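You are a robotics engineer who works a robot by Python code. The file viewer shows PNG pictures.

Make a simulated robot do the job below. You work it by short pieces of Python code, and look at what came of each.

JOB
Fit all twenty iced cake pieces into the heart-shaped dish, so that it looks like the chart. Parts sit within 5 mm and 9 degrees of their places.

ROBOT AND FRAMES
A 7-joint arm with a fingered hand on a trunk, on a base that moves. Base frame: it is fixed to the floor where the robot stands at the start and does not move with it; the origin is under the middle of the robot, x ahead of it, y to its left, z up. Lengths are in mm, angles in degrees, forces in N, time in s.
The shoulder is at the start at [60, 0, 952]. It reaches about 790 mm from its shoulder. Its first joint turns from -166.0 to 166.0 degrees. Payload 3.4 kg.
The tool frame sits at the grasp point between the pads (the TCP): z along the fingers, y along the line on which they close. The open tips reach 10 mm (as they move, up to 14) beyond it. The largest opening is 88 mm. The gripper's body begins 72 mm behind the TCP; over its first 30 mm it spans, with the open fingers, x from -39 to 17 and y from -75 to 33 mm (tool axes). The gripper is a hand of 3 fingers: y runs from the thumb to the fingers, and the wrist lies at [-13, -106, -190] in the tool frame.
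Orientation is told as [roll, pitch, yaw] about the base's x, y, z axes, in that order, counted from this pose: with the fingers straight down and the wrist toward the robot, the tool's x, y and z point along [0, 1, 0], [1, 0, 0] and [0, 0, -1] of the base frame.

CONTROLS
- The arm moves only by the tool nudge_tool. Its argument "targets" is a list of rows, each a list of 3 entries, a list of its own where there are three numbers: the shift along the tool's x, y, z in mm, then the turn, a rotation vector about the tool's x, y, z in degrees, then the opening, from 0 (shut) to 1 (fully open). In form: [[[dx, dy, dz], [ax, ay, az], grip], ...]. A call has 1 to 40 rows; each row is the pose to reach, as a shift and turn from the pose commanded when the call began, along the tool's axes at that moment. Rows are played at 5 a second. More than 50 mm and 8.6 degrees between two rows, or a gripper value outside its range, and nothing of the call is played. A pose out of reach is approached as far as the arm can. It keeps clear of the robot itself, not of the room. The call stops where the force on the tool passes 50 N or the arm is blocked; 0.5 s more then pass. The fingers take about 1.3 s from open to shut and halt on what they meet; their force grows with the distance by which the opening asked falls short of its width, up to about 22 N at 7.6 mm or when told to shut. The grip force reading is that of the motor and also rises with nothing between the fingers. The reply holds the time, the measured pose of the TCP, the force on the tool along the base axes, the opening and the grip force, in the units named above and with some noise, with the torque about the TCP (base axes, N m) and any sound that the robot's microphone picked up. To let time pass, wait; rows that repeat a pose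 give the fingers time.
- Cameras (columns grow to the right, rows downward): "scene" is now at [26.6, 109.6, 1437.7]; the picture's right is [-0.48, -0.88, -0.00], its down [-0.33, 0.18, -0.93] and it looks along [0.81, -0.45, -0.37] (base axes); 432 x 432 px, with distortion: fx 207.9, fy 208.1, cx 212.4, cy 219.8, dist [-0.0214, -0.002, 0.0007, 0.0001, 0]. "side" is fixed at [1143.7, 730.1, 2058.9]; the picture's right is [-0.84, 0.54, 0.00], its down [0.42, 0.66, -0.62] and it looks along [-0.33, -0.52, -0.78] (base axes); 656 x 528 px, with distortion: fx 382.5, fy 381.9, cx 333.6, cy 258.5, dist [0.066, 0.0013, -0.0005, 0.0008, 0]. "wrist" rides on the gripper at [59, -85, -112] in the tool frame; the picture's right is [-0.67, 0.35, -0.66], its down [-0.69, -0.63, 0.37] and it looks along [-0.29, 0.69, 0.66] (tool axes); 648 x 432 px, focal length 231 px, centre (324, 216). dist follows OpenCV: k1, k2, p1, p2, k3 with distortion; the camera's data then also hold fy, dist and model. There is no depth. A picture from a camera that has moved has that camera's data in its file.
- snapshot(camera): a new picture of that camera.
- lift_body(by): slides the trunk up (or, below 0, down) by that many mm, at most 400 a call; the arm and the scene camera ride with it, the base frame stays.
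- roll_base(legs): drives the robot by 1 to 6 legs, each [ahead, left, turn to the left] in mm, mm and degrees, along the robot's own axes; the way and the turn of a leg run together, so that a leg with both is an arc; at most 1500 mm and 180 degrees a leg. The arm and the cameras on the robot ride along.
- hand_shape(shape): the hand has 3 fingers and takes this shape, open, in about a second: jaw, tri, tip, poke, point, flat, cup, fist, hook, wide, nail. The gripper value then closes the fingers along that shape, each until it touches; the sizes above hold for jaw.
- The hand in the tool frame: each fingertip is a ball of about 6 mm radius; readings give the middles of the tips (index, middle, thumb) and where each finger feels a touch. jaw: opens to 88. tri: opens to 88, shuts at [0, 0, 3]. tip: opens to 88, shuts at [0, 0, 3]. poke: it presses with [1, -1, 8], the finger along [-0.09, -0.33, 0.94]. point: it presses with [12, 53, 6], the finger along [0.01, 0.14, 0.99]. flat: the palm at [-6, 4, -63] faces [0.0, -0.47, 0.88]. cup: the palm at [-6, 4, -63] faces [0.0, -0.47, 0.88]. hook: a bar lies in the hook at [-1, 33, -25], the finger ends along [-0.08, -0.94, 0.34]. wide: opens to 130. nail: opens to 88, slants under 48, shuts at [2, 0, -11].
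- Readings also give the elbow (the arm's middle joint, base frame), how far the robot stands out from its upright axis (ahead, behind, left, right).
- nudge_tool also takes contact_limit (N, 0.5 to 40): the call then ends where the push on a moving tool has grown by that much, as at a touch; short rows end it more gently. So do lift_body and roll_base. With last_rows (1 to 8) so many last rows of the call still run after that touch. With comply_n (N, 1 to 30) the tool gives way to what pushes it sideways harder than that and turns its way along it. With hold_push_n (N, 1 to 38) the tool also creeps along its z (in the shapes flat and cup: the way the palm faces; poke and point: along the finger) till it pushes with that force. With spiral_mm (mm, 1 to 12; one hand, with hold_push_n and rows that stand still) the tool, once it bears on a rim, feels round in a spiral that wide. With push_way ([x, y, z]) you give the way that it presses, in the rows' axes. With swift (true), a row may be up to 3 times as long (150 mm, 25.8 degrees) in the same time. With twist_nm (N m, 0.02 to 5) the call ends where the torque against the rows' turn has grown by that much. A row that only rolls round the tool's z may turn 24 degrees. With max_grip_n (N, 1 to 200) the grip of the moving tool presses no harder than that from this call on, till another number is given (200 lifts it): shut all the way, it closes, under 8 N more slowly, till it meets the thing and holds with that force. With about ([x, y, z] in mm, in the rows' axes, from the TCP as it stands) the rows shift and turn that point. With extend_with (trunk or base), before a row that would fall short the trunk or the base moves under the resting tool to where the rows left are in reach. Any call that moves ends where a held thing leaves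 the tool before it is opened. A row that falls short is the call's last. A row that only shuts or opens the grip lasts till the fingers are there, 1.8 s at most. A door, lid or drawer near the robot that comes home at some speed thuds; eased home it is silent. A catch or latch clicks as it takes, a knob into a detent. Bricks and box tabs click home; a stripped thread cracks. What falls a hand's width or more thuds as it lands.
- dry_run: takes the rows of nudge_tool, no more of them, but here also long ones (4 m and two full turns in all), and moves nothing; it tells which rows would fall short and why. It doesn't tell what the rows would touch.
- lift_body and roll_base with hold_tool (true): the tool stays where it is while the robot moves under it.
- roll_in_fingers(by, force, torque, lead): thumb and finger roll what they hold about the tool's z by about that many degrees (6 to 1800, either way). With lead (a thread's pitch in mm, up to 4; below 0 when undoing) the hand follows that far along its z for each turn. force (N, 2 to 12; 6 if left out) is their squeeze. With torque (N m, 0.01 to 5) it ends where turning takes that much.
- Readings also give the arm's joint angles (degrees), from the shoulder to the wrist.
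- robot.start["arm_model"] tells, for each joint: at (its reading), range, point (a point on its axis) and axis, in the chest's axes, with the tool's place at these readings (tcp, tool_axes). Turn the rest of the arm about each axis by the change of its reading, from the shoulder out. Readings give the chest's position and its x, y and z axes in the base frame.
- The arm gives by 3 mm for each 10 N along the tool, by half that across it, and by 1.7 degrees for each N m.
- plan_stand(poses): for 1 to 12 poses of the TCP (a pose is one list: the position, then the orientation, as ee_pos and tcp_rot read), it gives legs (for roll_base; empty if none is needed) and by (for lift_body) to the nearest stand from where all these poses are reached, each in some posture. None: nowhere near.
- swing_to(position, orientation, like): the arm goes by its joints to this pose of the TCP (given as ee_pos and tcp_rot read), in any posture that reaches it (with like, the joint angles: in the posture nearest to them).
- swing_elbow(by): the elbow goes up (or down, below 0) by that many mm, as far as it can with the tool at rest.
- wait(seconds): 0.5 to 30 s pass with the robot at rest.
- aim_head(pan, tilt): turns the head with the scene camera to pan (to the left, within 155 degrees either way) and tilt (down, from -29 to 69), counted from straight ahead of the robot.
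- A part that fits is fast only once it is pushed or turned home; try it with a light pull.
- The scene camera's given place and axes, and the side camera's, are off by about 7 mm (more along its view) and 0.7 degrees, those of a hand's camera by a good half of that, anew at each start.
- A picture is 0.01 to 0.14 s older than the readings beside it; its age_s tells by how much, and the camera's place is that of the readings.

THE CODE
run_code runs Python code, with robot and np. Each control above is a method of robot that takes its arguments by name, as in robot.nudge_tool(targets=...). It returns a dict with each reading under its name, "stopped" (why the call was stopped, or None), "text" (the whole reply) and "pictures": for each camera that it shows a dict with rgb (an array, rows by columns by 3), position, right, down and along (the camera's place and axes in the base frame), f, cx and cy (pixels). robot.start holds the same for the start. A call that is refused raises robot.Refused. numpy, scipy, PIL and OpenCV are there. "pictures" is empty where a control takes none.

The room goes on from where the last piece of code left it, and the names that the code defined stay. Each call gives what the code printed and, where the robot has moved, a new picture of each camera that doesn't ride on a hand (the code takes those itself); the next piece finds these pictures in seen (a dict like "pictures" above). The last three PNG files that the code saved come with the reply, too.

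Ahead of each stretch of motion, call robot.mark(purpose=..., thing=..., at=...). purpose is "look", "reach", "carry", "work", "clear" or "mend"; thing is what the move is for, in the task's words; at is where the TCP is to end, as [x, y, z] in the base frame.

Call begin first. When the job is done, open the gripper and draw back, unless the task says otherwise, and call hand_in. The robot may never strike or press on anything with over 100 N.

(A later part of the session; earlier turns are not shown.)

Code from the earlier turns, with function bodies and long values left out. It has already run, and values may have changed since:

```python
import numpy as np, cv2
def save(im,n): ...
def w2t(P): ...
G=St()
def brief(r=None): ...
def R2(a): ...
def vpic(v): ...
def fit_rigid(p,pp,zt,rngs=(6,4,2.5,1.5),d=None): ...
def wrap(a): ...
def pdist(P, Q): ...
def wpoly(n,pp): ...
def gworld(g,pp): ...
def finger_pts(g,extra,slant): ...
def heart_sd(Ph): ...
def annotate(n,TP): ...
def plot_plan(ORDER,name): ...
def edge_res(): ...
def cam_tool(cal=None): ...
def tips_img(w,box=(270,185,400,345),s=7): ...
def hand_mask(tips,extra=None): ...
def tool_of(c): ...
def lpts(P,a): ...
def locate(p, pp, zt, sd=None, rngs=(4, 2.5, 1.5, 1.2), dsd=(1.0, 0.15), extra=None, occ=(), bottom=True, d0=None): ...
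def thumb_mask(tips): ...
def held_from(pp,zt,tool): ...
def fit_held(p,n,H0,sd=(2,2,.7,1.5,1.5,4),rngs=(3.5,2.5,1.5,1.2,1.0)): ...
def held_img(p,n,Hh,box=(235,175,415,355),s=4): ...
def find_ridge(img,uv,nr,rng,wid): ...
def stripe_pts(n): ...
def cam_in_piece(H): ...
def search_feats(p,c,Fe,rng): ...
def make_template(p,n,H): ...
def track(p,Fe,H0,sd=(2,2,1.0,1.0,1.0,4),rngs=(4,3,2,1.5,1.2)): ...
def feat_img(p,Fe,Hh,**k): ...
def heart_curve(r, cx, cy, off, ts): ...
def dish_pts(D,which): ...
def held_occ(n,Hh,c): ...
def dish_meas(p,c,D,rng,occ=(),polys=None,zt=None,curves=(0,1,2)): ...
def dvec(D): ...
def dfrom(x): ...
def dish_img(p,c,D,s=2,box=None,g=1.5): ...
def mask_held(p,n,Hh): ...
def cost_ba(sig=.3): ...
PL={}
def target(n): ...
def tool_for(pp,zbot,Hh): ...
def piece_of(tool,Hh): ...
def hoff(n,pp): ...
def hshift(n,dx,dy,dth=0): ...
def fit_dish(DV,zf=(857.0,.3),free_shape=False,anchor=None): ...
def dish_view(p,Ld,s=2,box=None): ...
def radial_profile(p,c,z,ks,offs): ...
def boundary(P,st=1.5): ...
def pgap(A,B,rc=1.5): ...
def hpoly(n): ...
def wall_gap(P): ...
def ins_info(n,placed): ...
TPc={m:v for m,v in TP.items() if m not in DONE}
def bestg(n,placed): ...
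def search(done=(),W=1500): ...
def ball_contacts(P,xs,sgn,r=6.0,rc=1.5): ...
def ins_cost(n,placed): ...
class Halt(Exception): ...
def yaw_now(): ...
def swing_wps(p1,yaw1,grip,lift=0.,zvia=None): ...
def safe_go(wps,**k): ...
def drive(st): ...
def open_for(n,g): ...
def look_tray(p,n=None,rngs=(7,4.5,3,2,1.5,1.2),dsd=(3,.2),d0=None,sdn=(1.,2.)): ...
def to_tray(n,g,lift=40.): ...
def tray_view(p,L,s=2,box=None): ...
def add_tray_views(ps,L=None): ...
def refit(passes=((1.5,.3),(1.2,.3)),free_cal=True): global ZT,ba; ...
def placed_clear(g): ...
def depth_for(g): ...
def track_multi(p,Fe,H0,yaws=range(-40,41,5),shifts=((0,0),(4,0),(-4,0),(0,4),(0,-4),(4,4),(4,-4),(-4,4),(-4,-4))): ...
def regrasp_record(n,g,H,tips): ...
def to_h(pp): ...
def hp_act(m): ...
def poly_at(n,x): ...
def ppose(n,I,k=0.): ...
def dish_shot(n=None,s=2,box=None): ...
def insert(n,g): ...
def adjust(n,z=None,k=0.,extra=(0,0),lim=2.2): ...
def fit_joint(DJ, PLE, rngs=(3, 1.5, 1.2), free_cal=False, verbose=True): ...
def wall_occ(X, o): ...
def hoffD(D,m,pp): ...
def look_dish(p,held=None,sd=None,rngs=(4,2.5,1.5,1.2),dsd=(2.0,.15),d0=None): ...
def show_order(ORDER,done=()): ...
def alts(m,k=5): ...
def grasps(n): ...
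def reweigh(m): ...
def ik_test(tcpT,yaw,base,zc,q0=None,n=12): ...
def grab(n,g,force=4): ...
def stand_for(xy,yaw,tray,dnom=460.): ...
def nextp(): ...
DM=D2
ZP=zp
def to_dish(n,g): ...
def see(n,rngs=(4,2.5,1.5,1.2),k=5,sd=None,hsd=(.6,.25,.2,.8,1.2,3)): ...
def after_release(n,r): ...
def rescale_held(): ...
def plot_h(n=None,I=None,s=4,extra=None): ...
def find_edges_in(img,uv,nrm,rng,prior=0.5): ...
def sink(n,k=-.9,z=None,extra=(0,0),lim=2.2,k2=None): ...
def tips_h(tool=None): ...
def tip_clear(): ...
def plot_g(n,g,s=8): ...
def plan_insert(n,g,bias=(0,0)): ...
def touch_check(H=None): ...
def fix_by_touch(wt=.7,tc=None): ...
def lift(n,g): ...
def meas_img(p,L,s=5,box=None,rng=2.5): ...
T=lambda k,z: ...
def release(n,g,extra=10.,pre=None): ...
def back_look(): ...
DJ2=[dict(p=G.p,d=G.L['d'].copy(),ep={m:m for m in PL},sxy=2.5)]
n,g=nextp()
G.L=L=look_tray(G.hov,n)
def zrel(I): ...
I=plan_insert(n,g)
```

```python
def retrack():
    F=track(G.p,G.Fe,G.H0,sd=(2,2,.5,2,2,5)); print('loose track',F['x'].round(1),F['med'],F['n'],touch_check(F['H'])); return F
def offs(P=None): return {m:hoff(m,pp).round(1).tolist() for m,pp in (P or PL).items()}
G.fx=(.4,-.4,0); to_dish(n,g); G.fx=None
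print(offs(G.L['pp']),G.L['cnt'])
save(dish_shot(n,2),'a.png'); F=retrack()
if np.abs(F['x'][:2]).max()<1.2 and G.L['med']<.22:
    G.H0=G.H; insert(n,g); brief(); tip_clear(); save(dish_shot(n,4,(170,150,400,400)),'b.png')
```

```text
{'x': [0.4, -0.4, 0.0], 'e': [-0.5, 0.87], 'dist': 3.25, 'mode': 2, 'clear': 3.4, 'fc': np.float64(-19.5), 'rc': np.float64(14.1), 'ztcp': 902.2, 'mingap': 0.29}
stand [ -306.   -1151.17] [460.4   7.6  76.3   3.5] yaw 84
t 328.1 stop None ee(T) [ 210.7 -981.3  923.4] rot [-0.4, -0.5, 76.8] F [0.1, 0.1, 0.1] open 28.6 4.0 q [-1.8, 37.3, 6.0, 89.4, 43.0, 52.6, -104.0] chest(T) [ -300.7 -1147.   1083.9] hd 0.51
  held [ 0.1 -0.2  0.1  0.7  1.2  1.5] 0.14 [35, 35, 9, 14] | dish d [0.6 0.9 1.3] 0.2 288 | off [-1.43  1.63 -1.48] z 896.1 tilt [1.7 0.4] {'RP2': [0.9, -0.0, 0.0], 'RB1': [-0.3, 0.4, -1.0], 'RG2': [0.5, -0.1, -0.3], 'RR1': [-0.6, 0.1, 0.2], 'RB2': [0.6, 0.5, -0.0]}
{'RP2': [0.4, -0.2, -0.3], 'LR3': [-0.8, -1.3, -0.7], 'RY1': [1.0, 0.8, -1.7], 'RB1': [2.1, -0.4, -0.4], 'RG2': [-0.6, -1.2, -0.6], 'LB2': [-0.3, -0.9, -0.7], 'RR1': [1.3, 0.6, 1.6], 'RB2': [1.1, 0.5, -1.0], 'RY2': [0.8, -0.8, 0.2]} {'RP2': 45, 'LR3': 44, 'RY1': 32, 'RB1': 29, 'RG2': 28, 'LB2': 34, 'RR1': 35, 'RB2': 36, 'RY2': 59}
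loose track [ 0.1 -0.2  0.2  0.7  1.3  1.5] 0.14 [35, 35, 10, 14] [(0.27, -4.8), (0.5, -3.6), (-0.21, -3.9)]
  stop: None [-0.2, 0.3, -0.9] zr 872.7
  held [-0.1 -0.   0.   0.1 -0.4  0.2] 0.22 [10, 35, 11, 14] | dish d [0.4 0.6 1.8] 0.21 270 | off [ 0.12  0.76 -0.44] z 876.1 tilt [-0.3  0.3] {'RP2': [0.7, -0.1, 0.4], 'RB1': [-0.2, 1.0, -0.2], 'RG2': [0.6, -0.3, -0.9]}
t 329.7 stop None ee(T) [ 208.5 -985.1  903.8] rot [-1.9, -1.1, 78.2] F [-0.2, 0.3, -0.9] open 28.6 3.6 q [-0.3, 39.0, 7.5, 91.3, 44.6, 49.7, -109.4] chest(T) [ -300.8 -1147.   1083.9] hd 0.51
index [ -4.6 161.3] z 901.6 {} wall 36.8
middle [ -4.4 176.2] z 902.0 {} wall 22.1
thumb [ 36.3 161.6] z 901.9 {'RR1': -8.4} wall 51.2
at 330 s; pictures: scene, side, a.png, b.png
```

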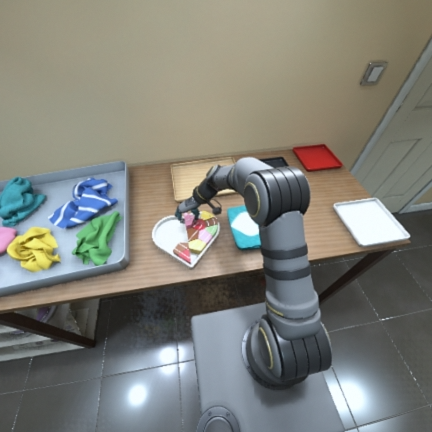

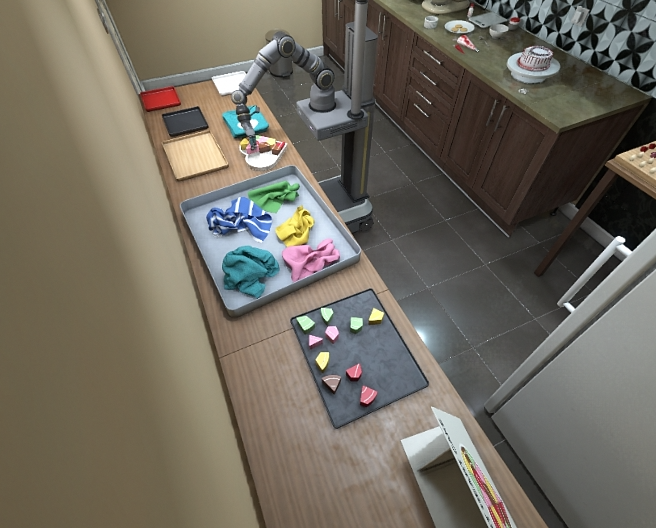

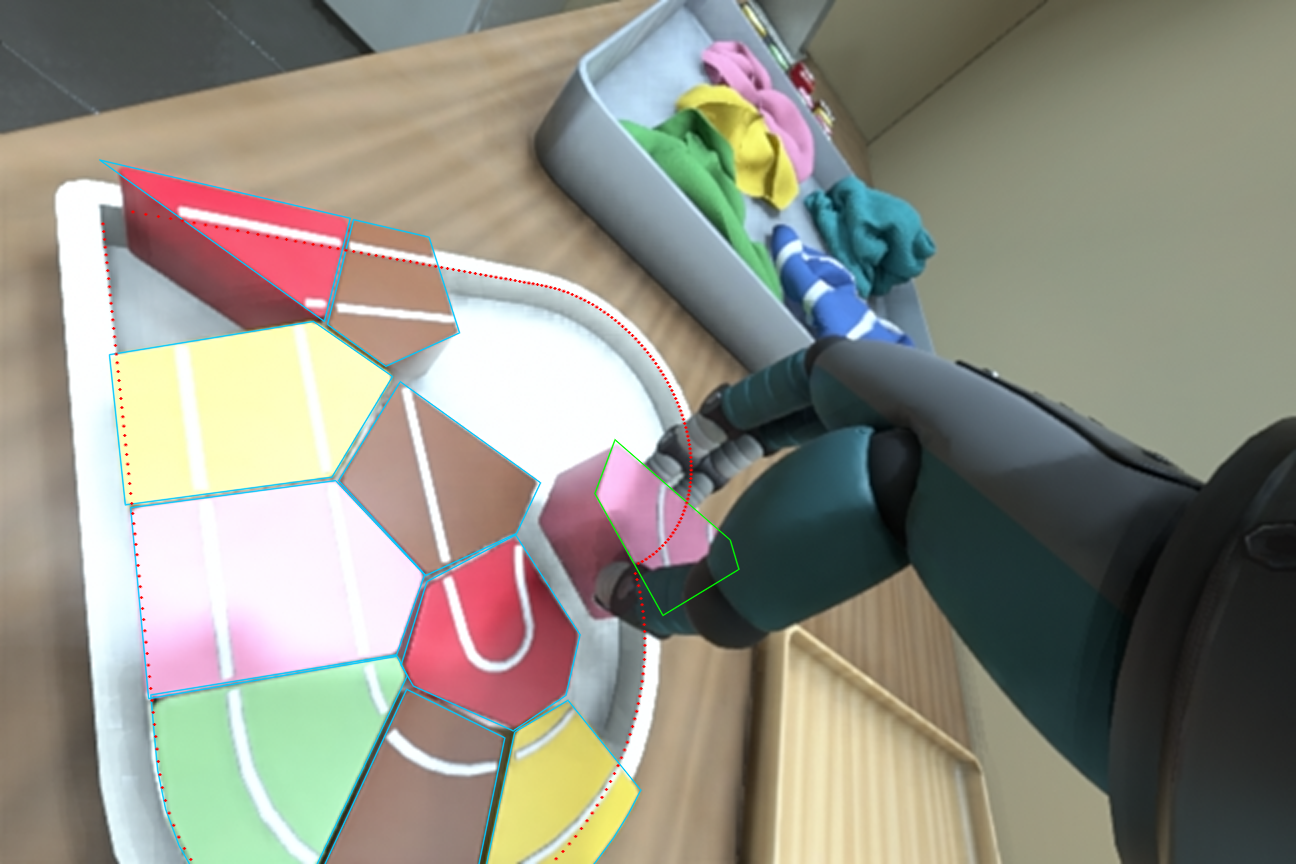

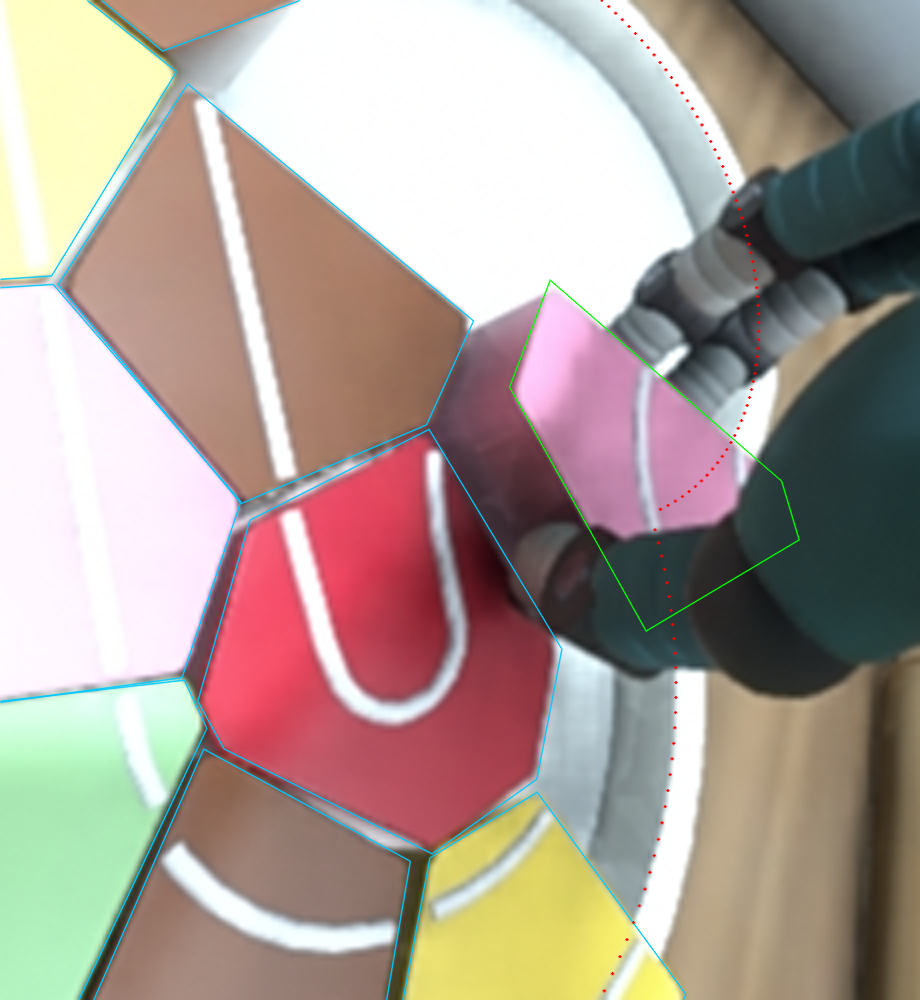

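```python
r=sink(n,-.3); brief(); tip_clear(); print(G.last['touch'])
o=hoff(n,G.pc[0])
if r['stopped'] is None and G.pc[1]<873.6 and np.abs(o[:2]-G.I['x'][:2]).max()<1.0 and abs(r['wrist_force'][2])<1.6:
    release(n,g,extra=9.); print(offs()); save(dish_shot(None,4,(170,150,400,400)),'a.png')
else: save(dish_shot(n,4,(170,150,400,400)),'a.png')
```

```text
stop: None [-0.1, -0.9, -0.5] zr 872.7
  held [-0.1 -0.   0.  -0.1 -0.5 -0.1] 0.22 [5, 35, 8, 14] | dish d [0.2 0.5 1. ] 0.17 262 | off [ 1.17 -0.73  0.36] z 872.8 tilt [-0.3 -0.3] {'RP2': [0.7, -0.0, 0.4], 'RB1': [-0.3, 1.0, -0.3], 'RG2': [0.4, -0.9, 0.5]}
t 330.9 stop None ee(T) [ 206.6 -985.1  901.1] rot [-1.7, -1.6, 78.6] F [-0.1, -0.9, -0.5] open 28.6 4.1 q [0.3, 39.5, 7.8, 91.3, 44.9, 50.1, -110.3] chest(T) [ -300.7 -1147.   1083.9] hd 0.51
index [ -3.4 159.7] z 898.4 {} wall 38.4
middle [ -3.3 174.6] z 898.7 {} wall 23.6
thumb [ 37.6 160.3] z 898.3 {'RR1': -10.1} wall 52.9
[[4.7, 14.3, 2.9], [-10.6, 14.8, 2.5], [-1.2, -17.0, 3.1]]
released RP1 touch None track [ 0.29 -1.06 -1.02] off [ 0.21 -0.67 -1.63] z 858.4 tilt [0.3 0.2] 0.11 [4, 41, 2, 15]
{'RP2': [0.4, -0.5, 0.2], 'LR3': [-0.9, -1.3, -0.7], 'RY1': [1.0, 0.7, -1.7], 'RB1': [1.5, -0.5, 0.3], 'RG2': [0.2, -1.2, 0.2], 'LB2': [-0.3, -0.9, -0.6], 'RR1': [1.1, 1.1, 2.1], 'RB2': [0.6, 0.8, 0.8], 'RY2': [0.6, -0.7, 0.6], 'RP1': [0.2, -0.7, -1.6]}
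at 332 s; pictures: scene, side, a.png
```

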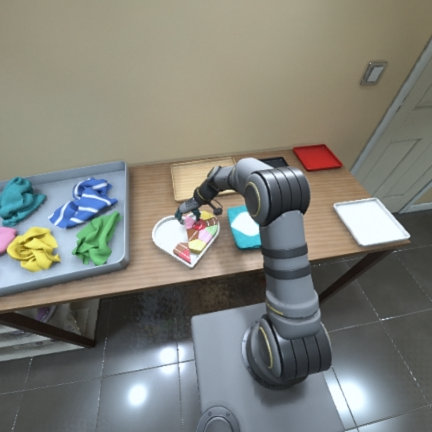

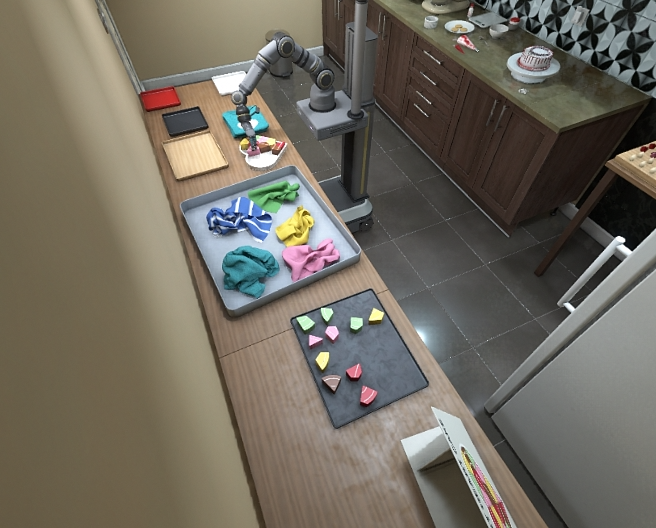

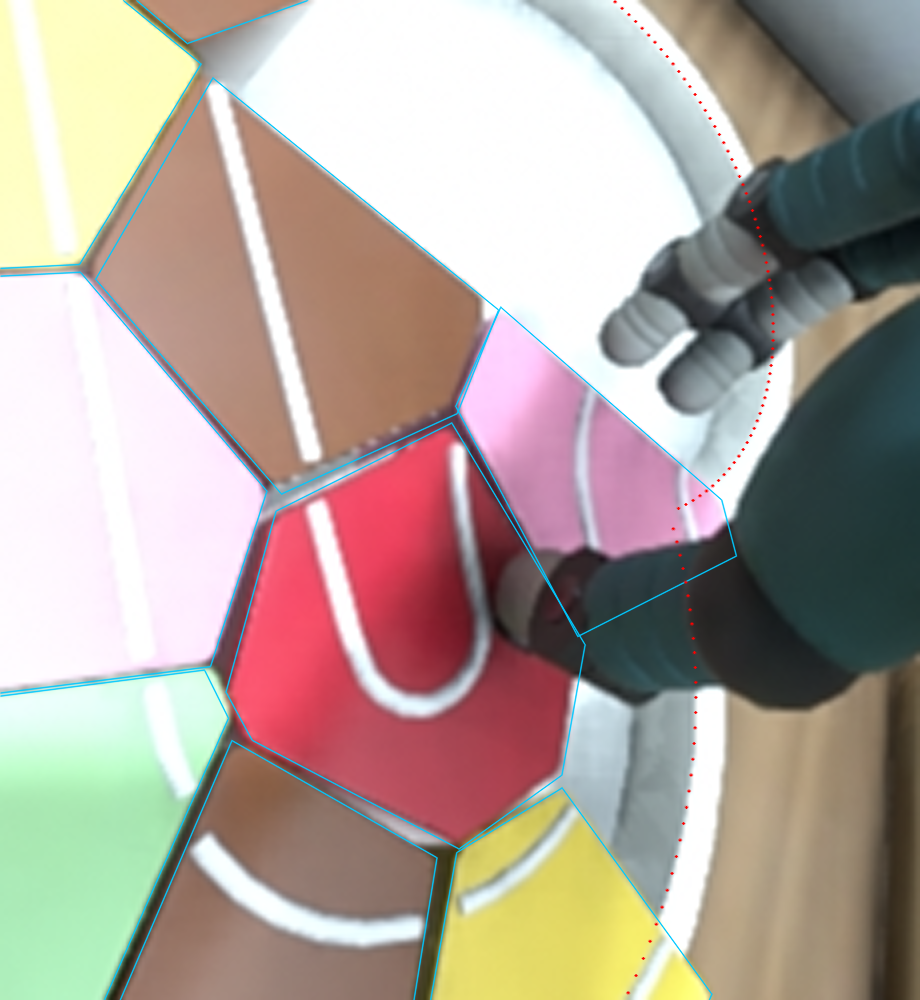

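```python
PL['RB2']=hshift('RB2',.8,-.8,0); L=look_dish(G.p,sd={'RB2':(.8,1.5)},rngs=(2,1.5,1.2)); PL.update(L['pp']); G.L=L; print(offs())
DJ2.append(dict(p=G.p,d=G.L['d'].copy(),ep={m:m for m in PL},sxy=2.5))
save(dish_shot(None,2),'a.png')
n,g=nextp(); alts(n,8); save(plot_g(n,g,7),'b.png'); print({k:v for k,v in g.items() if k in ('ph','off','ang','f1','fa','w','tips','tray','y0','y1')}, w2t(np.r_[TPc[n][:2],0]))
```

```text
{'RP2': [0.3, -0.4, 0.2], 'LR3': [-1.0, -1.3, -0.7], 'RY1': [0.9, 0.8, -1.5], 'RB1': [1.4, -0.5, 0.3], 'RG2': [0.2, -1.2, 0.4], 'LB2': [-0.4, -0.9, -0.4], 'RR1': [1.0, 0.6, 2.3], 'RB2': [0.7, -1.4, 1.1], 'RY2': [0.5, -0.7, 0.7], 'RP1': [0.2, -0.2, -1.8]}
    RP3 q 30 ph 171.0 w 26 (9, 8, 35) 0.07 22 off 6.0 yaw 85 82 yc 10.4
    RP3 q 32 ph 330.0 w 26 (-16, -14, -30) 1.0 25 off -4.0 yaw -116 -119 yc 169.0
    RP3 q 36 ph 66.0 w 47 (-2, -3, 1) 0.62 2 off -1.0 yaw -20 -23 yc -0.5
    RP3 q 40 ph 204.0 w 34 (-23, -24, -39) 1.0 33 off -4.0 yaw 118 115 yc 187.9
    RP3 q 42 ph 45.0 w 32 (18, 19, 46) 0.0 32 off 6.0 yaw -41 -44 yc 0.4
    RP3 q 43 ph 93.0 w 34 (-29, -30, -42) 1.0 36 off -5.0 yaw 7 4 yc -0.2
    RP3 q 44 ph 291.0 w 35 (24, 23, 48) 0.0 36 off 7.0 yaw -155 -158 yc 563.7
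    RP3 q 48 ph 243.0 w 46 (2, -64, -2) 1.0 4 off -2.0 yaw 157 154 yc 462.1
{'ph': np.float64(171.0), 'w': np.float64(25.829769605455162), 'ang': (9, 8, 35), 'off': np.float64(6.0), 'f1': 0.07, 'fa': 22, 'tips': array([[  4.9 ,  16.7 ],
       [ -9.1 ,  18.91],
       [  0.  , -18.91]]), 'tray': {'LG1': 13.609021970631737, 'LP1': 31.447095960293993, 'LY2': 15.852386227919798, 'RP1': 52.853198536016805, 'RG1': 54.27019558868578}, 'y0': 84.6545246782809, 'y1': 82.37695039666721} [344.03 102.55   0.  ]
at 332 s; pictures: a.png, b.png
```

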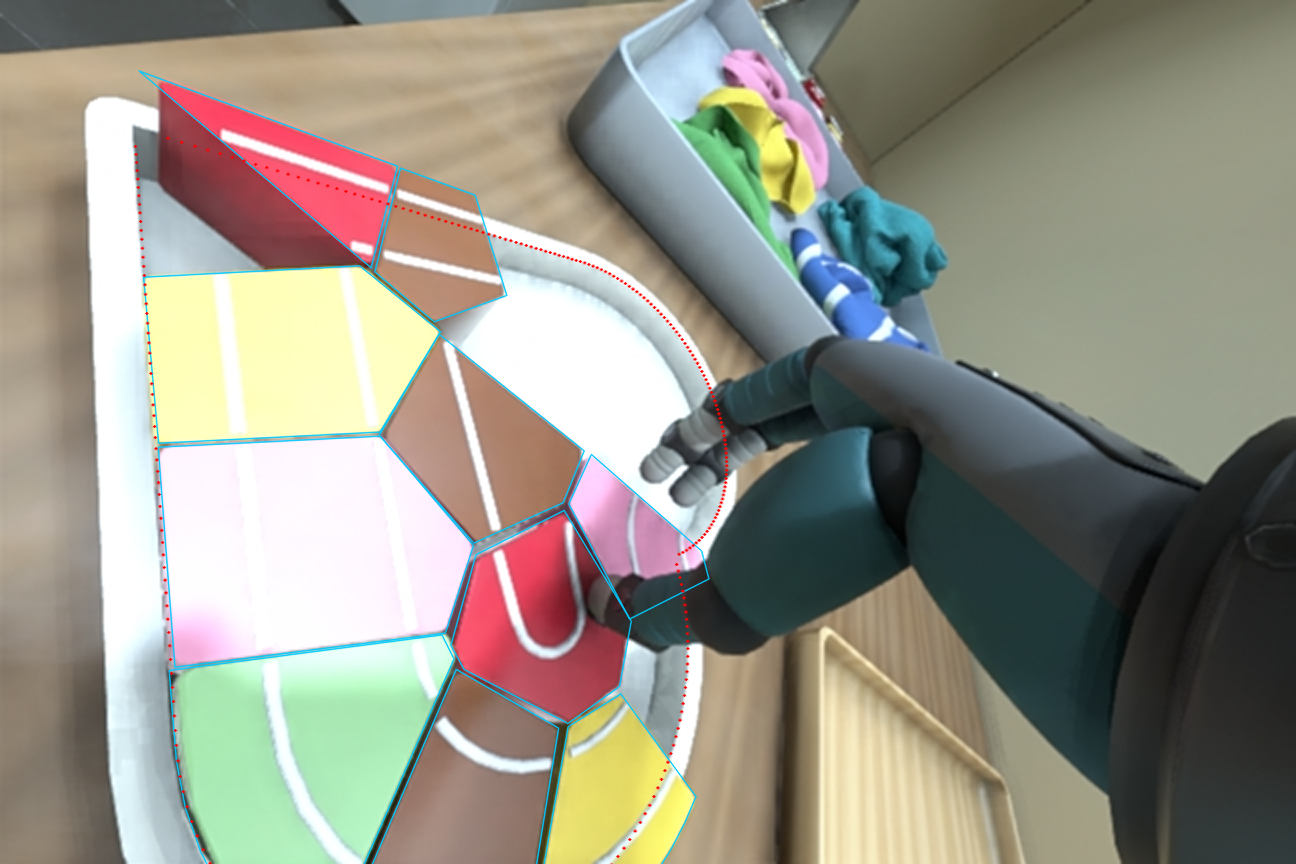

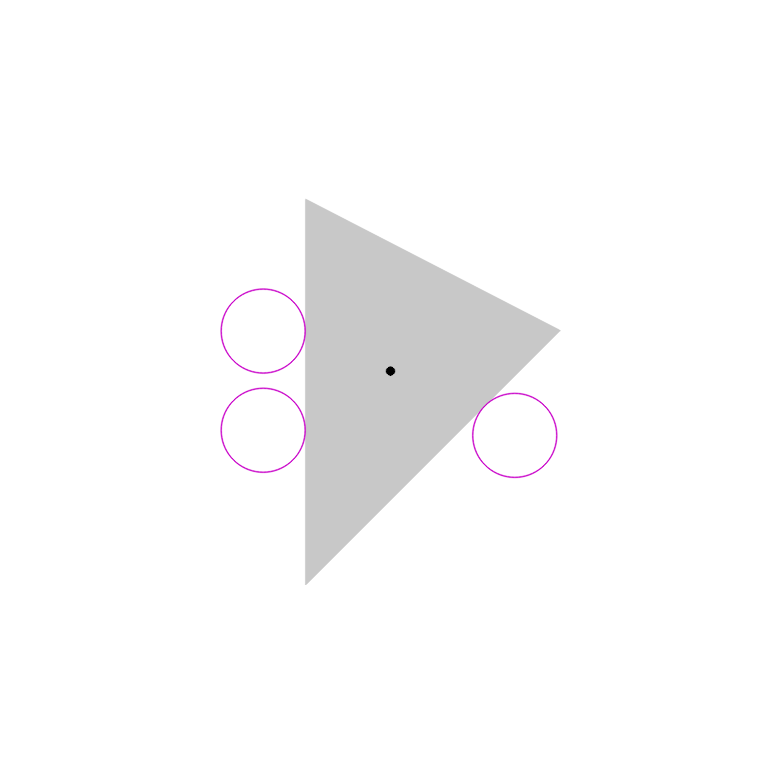

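```python
L=to_tray(n,g)
save(tray_view(G.hov,L),'a.png'); Lb=back_look()
```

```text
stand [-252.    -41.51] [536.2   4.   80.7   4.8]
t 341.2 stop None ee(T) [340.  101.6 915.5] rot [-0.1, 0.2, 77.6] F [-0.2, 0.4, -0.2] open 34.6 0.1 q [0.0, 57.1, 5.4, 56.2, 35.4, 65.7, -96.8] chest(T) [-253.   -29.5 1083.5] hd 0.05
d [ 0.75 -0.93  1.1   0.05  0.    0.01] med 0.13 piece [ 0.06  0.29 -0.12] [0.21 0.19 0.44] 47 0.08173499893463596
{'RP2': 38, 'LR3': 40, 'RY1': 52, 'RB1': 38, 'RG2': 25, 'LB2': 39, 'RR1': 44, 'RB2': 51, 'RY2': 40, 'RP1': 27} 342 {'RP2': [0.5, -0.4, 0.1], 'LR3': [-0.7, -1.5, -0.7], 'RY1': [0.6, 0.4, -2.1], 'RB1': [1.4, -0.6, -0.2], 'RG2': [0.3, -1.4, -0.1], 'LB2': [-0.4, -1.2, -0.2], 'RR1': [0.8, 0.8, 2.8], 'RB2': [0.9, -1.7, 0.9], 'RY2': [0.7, -0.9, 0.6], 'RP1': [-0.4, -1.1, -1.1]}
at 341 s; pictures: scene, side, a.png
```

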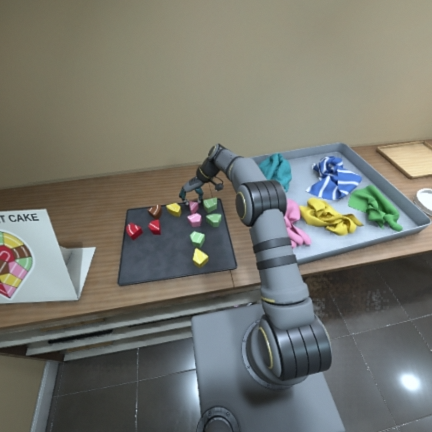

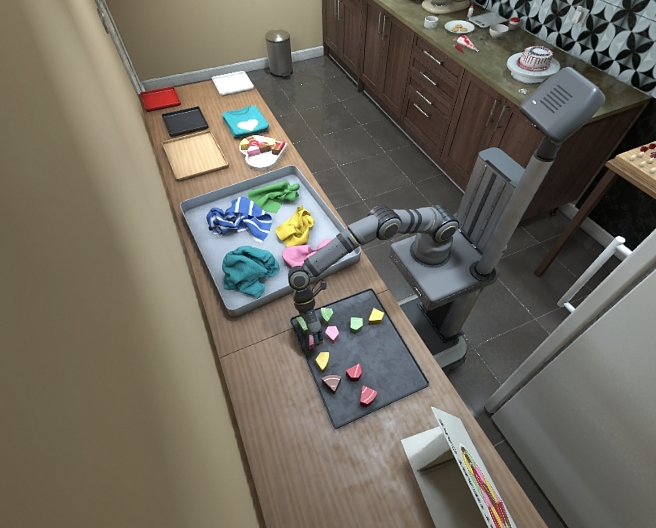

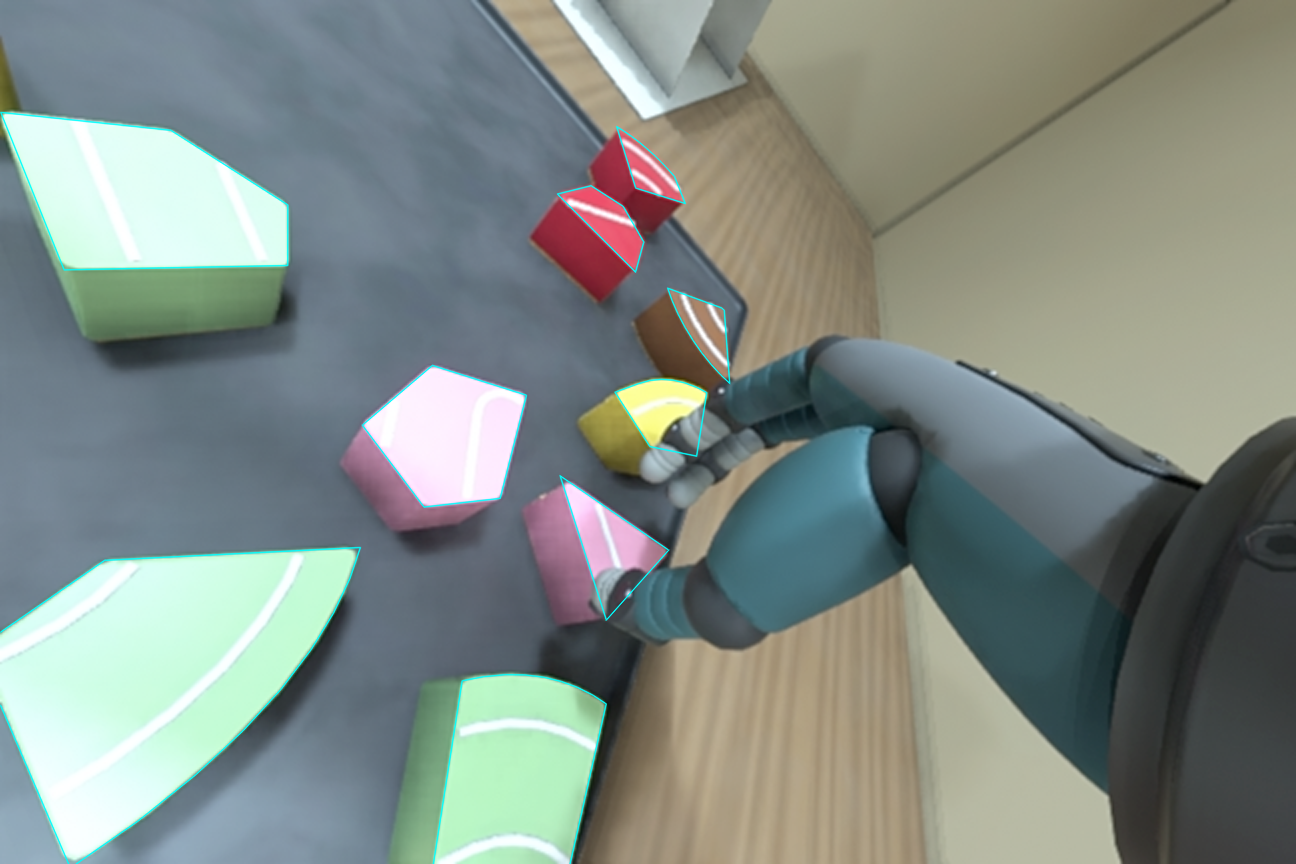

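```python
PL.update(Lb['pp'])
grab(n,g); lift(n,g)
G.fx=None; I=plan_insert(n,g); print(I,zrel(I)); save(plot_h(n,I),'b.png')
```

```text
at grasp, error in tool axes [-0.85  1.03  0.61] yaw 0.33
closed 18.8 of 25.8 4.0 touch [[3.7, 7.6, 2.7], [-9.4, 11.9, 2.6], [-1.5, -13.6, 3.2]] moved [-1.95 -1.66 -0.63  0.81  0.46 -6.08] 0.11 [26, 36, 4, 11] [23, 43, 4, 15]
lifted 17.9 3.9 [-0.32 -0.36 -0.19  0.72  0.48 -1.22] 0.12 [26, 36, 4, 11] tilt [-0.55  1.72] top z in tool -3.7
touch [(1.24, -6.0), (0.83, -6.0), (-0.27, -7.8)] shift 0.46
{'x': array([-0.06, -0.13,  0.11]), 'e': array([ 0.34, -0.94]), 'dist': 4.3557356423200515, 'mode': 2, 'clear': 2.4, 'fc': np.float64(-18.1), 'rc': np.float64(-22.6), 'ztcp': 902.2, 'mingap': 0.33} 873.4933949461115
at 346 s; pictures: scene, side, a.png, b.png
```

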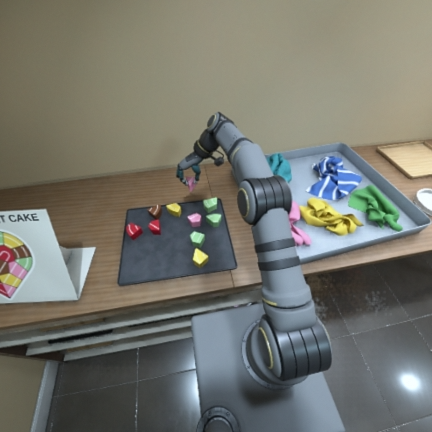

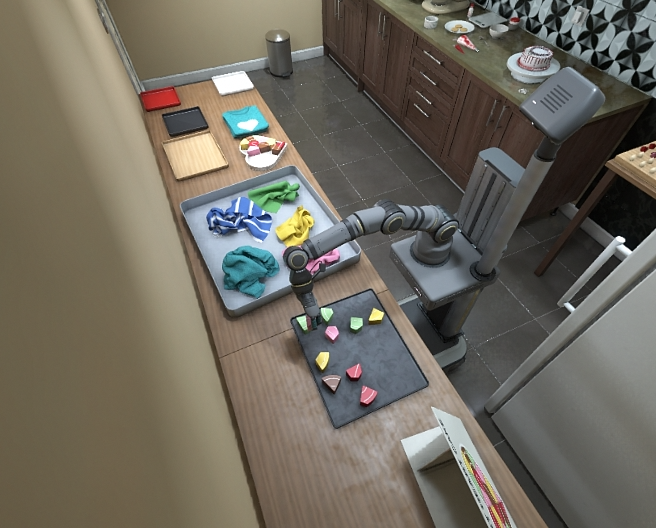

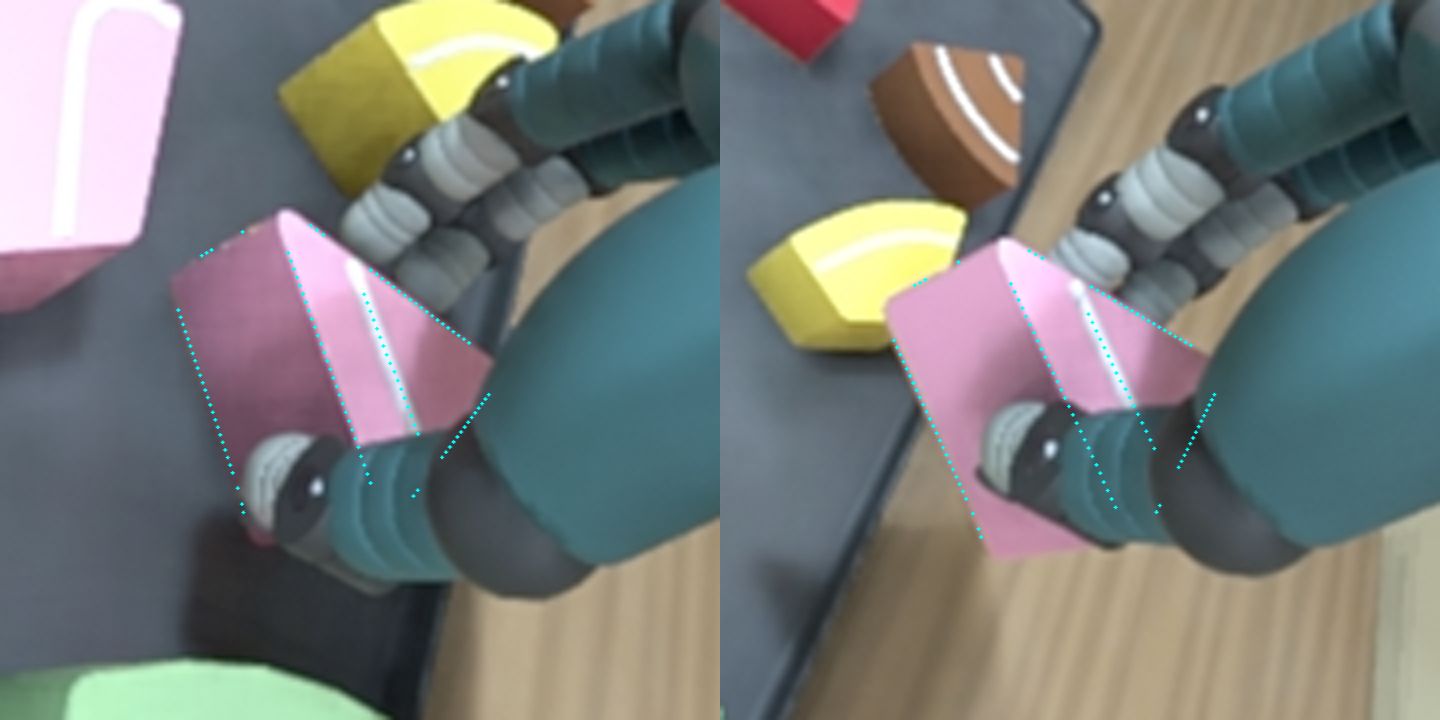

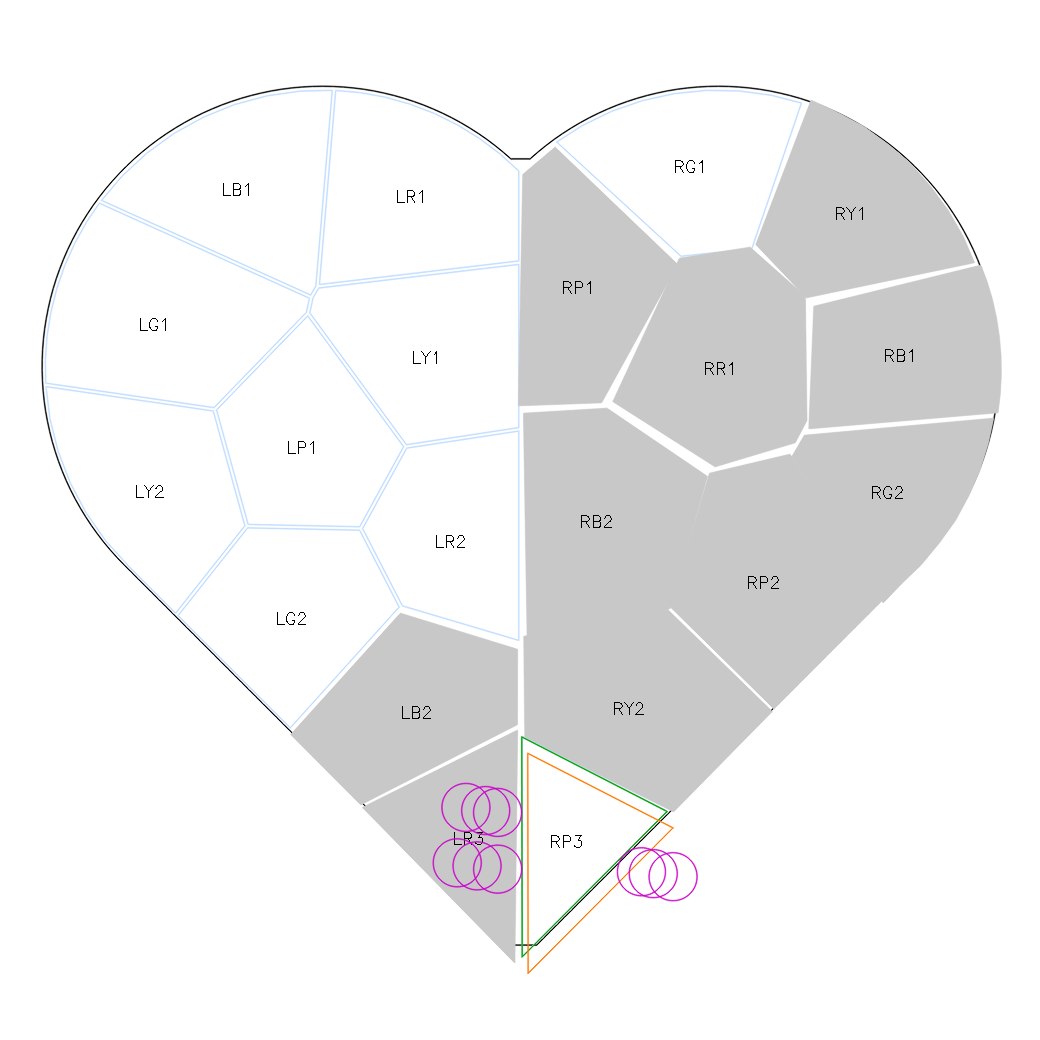

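```python
G.fx=(0,-.5,0); to_dish(n,g); G.fx=None
print(offs(G.L['pp']),G.L['cnt'])
save(dish_shot(n,2),'a.png'); F=retrack(); save(feat_img(G.p,G.Fe,F['H']),'b.png')
```

```text
{'x': [0.0, -0.5, 0.0], 'e': [0.5, -0.87], 'dist': 4.15, 'mode': 2, 'clear': 2.5, 'fc': np.float64(-18.4), 'rc': np.float64(-23.0), 'ztcp': 902.2, 'mingap': 0.33}
stand [ -426.   -1259.44] [448.4  22.3  52.4   3.8] yaw 75
t 354.2 stop None ee(T) [  63.7 -984.4  922.7] rot [-0.4, -1.7, 67.3] F [0.4, 0.6, -0.4] open 16.9 3.9 q [-9.4, 35.8, 14.4, 93.9, 42.2, 34.5, -87.1] chest(T) [ -427.5 -1251.3  1083.3] hd 0.05
  held [ 0.2 -0.  -0.  -0.3  0.4  1.2] 0.22 [24, 34, 1, 9] | dish d [0.2 1.7 0.1] 0.14 106 | off [ 1.43 -5.19 -1.33] z 894.9 tilt [ 0.3 -0.4] {}
{'RP2': [0.5, -0.2, 0.5], 'LR3': [-0.7, -1.5, -0.7], 'RY1': [0.3, 0.4, -2.4], 'RB1': [1.2, -0.8, 0.3], 'RG2': [0.3, -1.4, -0.1], 'LB2': [-0.4, -1.2, -0.2], 'RR1': [0.9, 1.2, 2.5], 'RB2': [0.8, -1.6, 0.7], 'RY2': [0.6, -1.0, 0.5], 'RP1': [-0.2, -1.3, -1.0]} {'RP2': 46, 'LR3': 0, 'RY1': 23, 'RB1': 16, 'RG2': 6, 'LB2': 0, 'RR1': 33, 'RB2': 25, 'RY2': 29, 'RP1': 35}
loose track [ 0.1 -0.2 -0.2 -0.9  1.   0.8] 0.19 [25, 33, 1, 9] [(0.57, -7.5), (0.24, -6.6), (-0.24, -6.3)]
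at 354 s; pictures: scene, side, a.png, b.png
```

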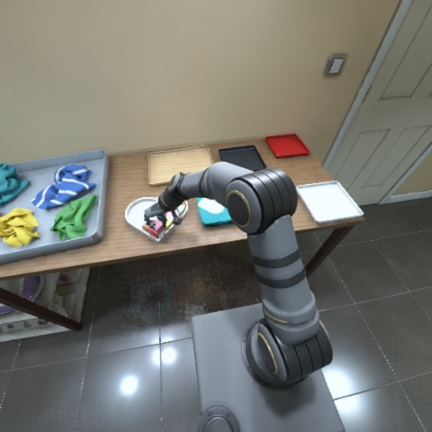

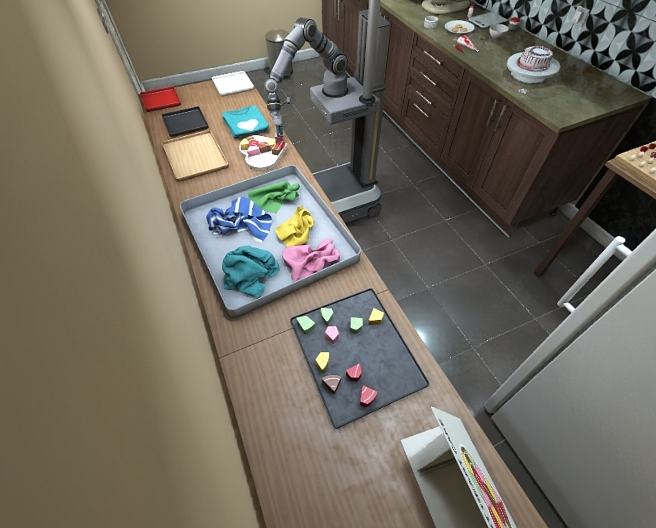

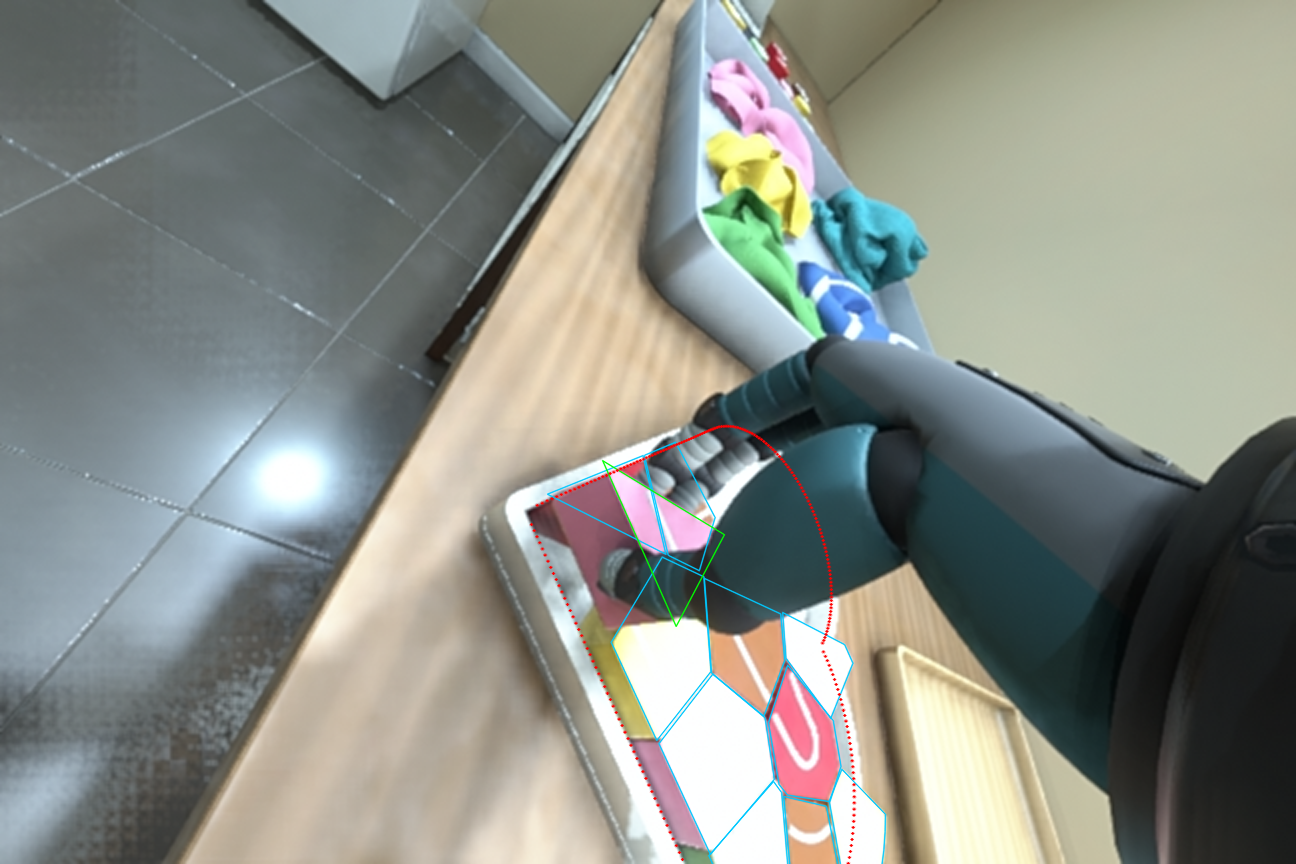

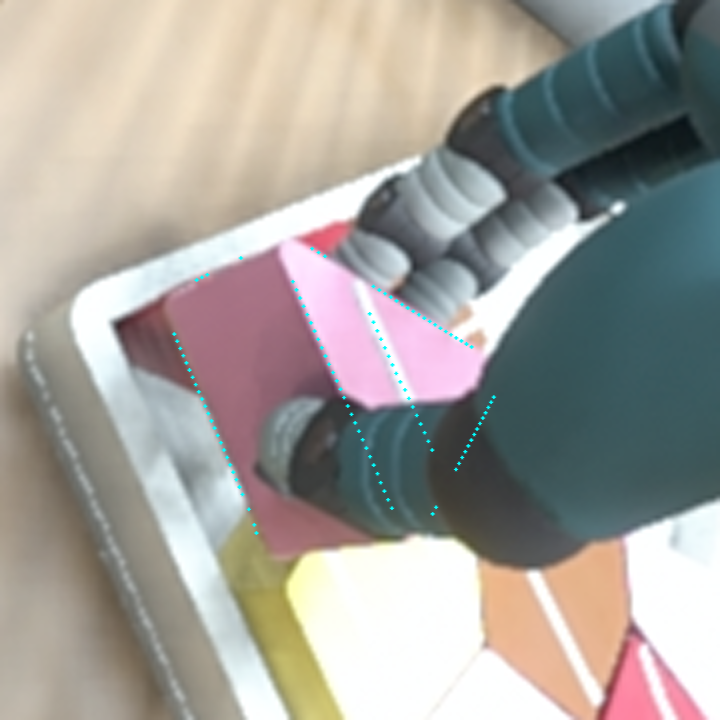

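```python
G.H0=G.H; G.I['dist']=4.8
insert(n,g); brief(); tip_clear(); save(dish_shot(n,6,(225,195,385,365)),'a.png')
```

```text
stop: None [-0.4, 0.4, -0.4] zr 873.6
  held [ 0.1 -0.1 -0.   0.6  0.9 -1. ] 0.16 [24, 31, 4, 9] | dish d [ 0.4  1.6 -0.4] 0.14 114 | off [-0.36 -0.74  0.98] z 876.8 tilt [1. 0.] {'LR3': [0.5, -0.6, -0.1]}
t 355.9 stop None ee(T) [  68.2 -980.8  904.1] rot [-0.7, -1.7, 68.7] F [-0.4, 0.4, -0.4] open 16.9 4.1 q [-9.0, 39.4, 15.2, 92.1, 42.1, 33.7, -89.6] chest(T) [ -427.5 -1251.2  1083.3] hd 0.04
index [-5.2 22.3] z 901.0 {'LR3': -10.0} wall 12.1
middle [-6.3 38.4] z 901.8 {'LR3': -11.3} wall 22.7
thumb [23.7 19. ] z 900.5 {} wall -3.3
at 356 s; pictures: scene, side, a.png
```

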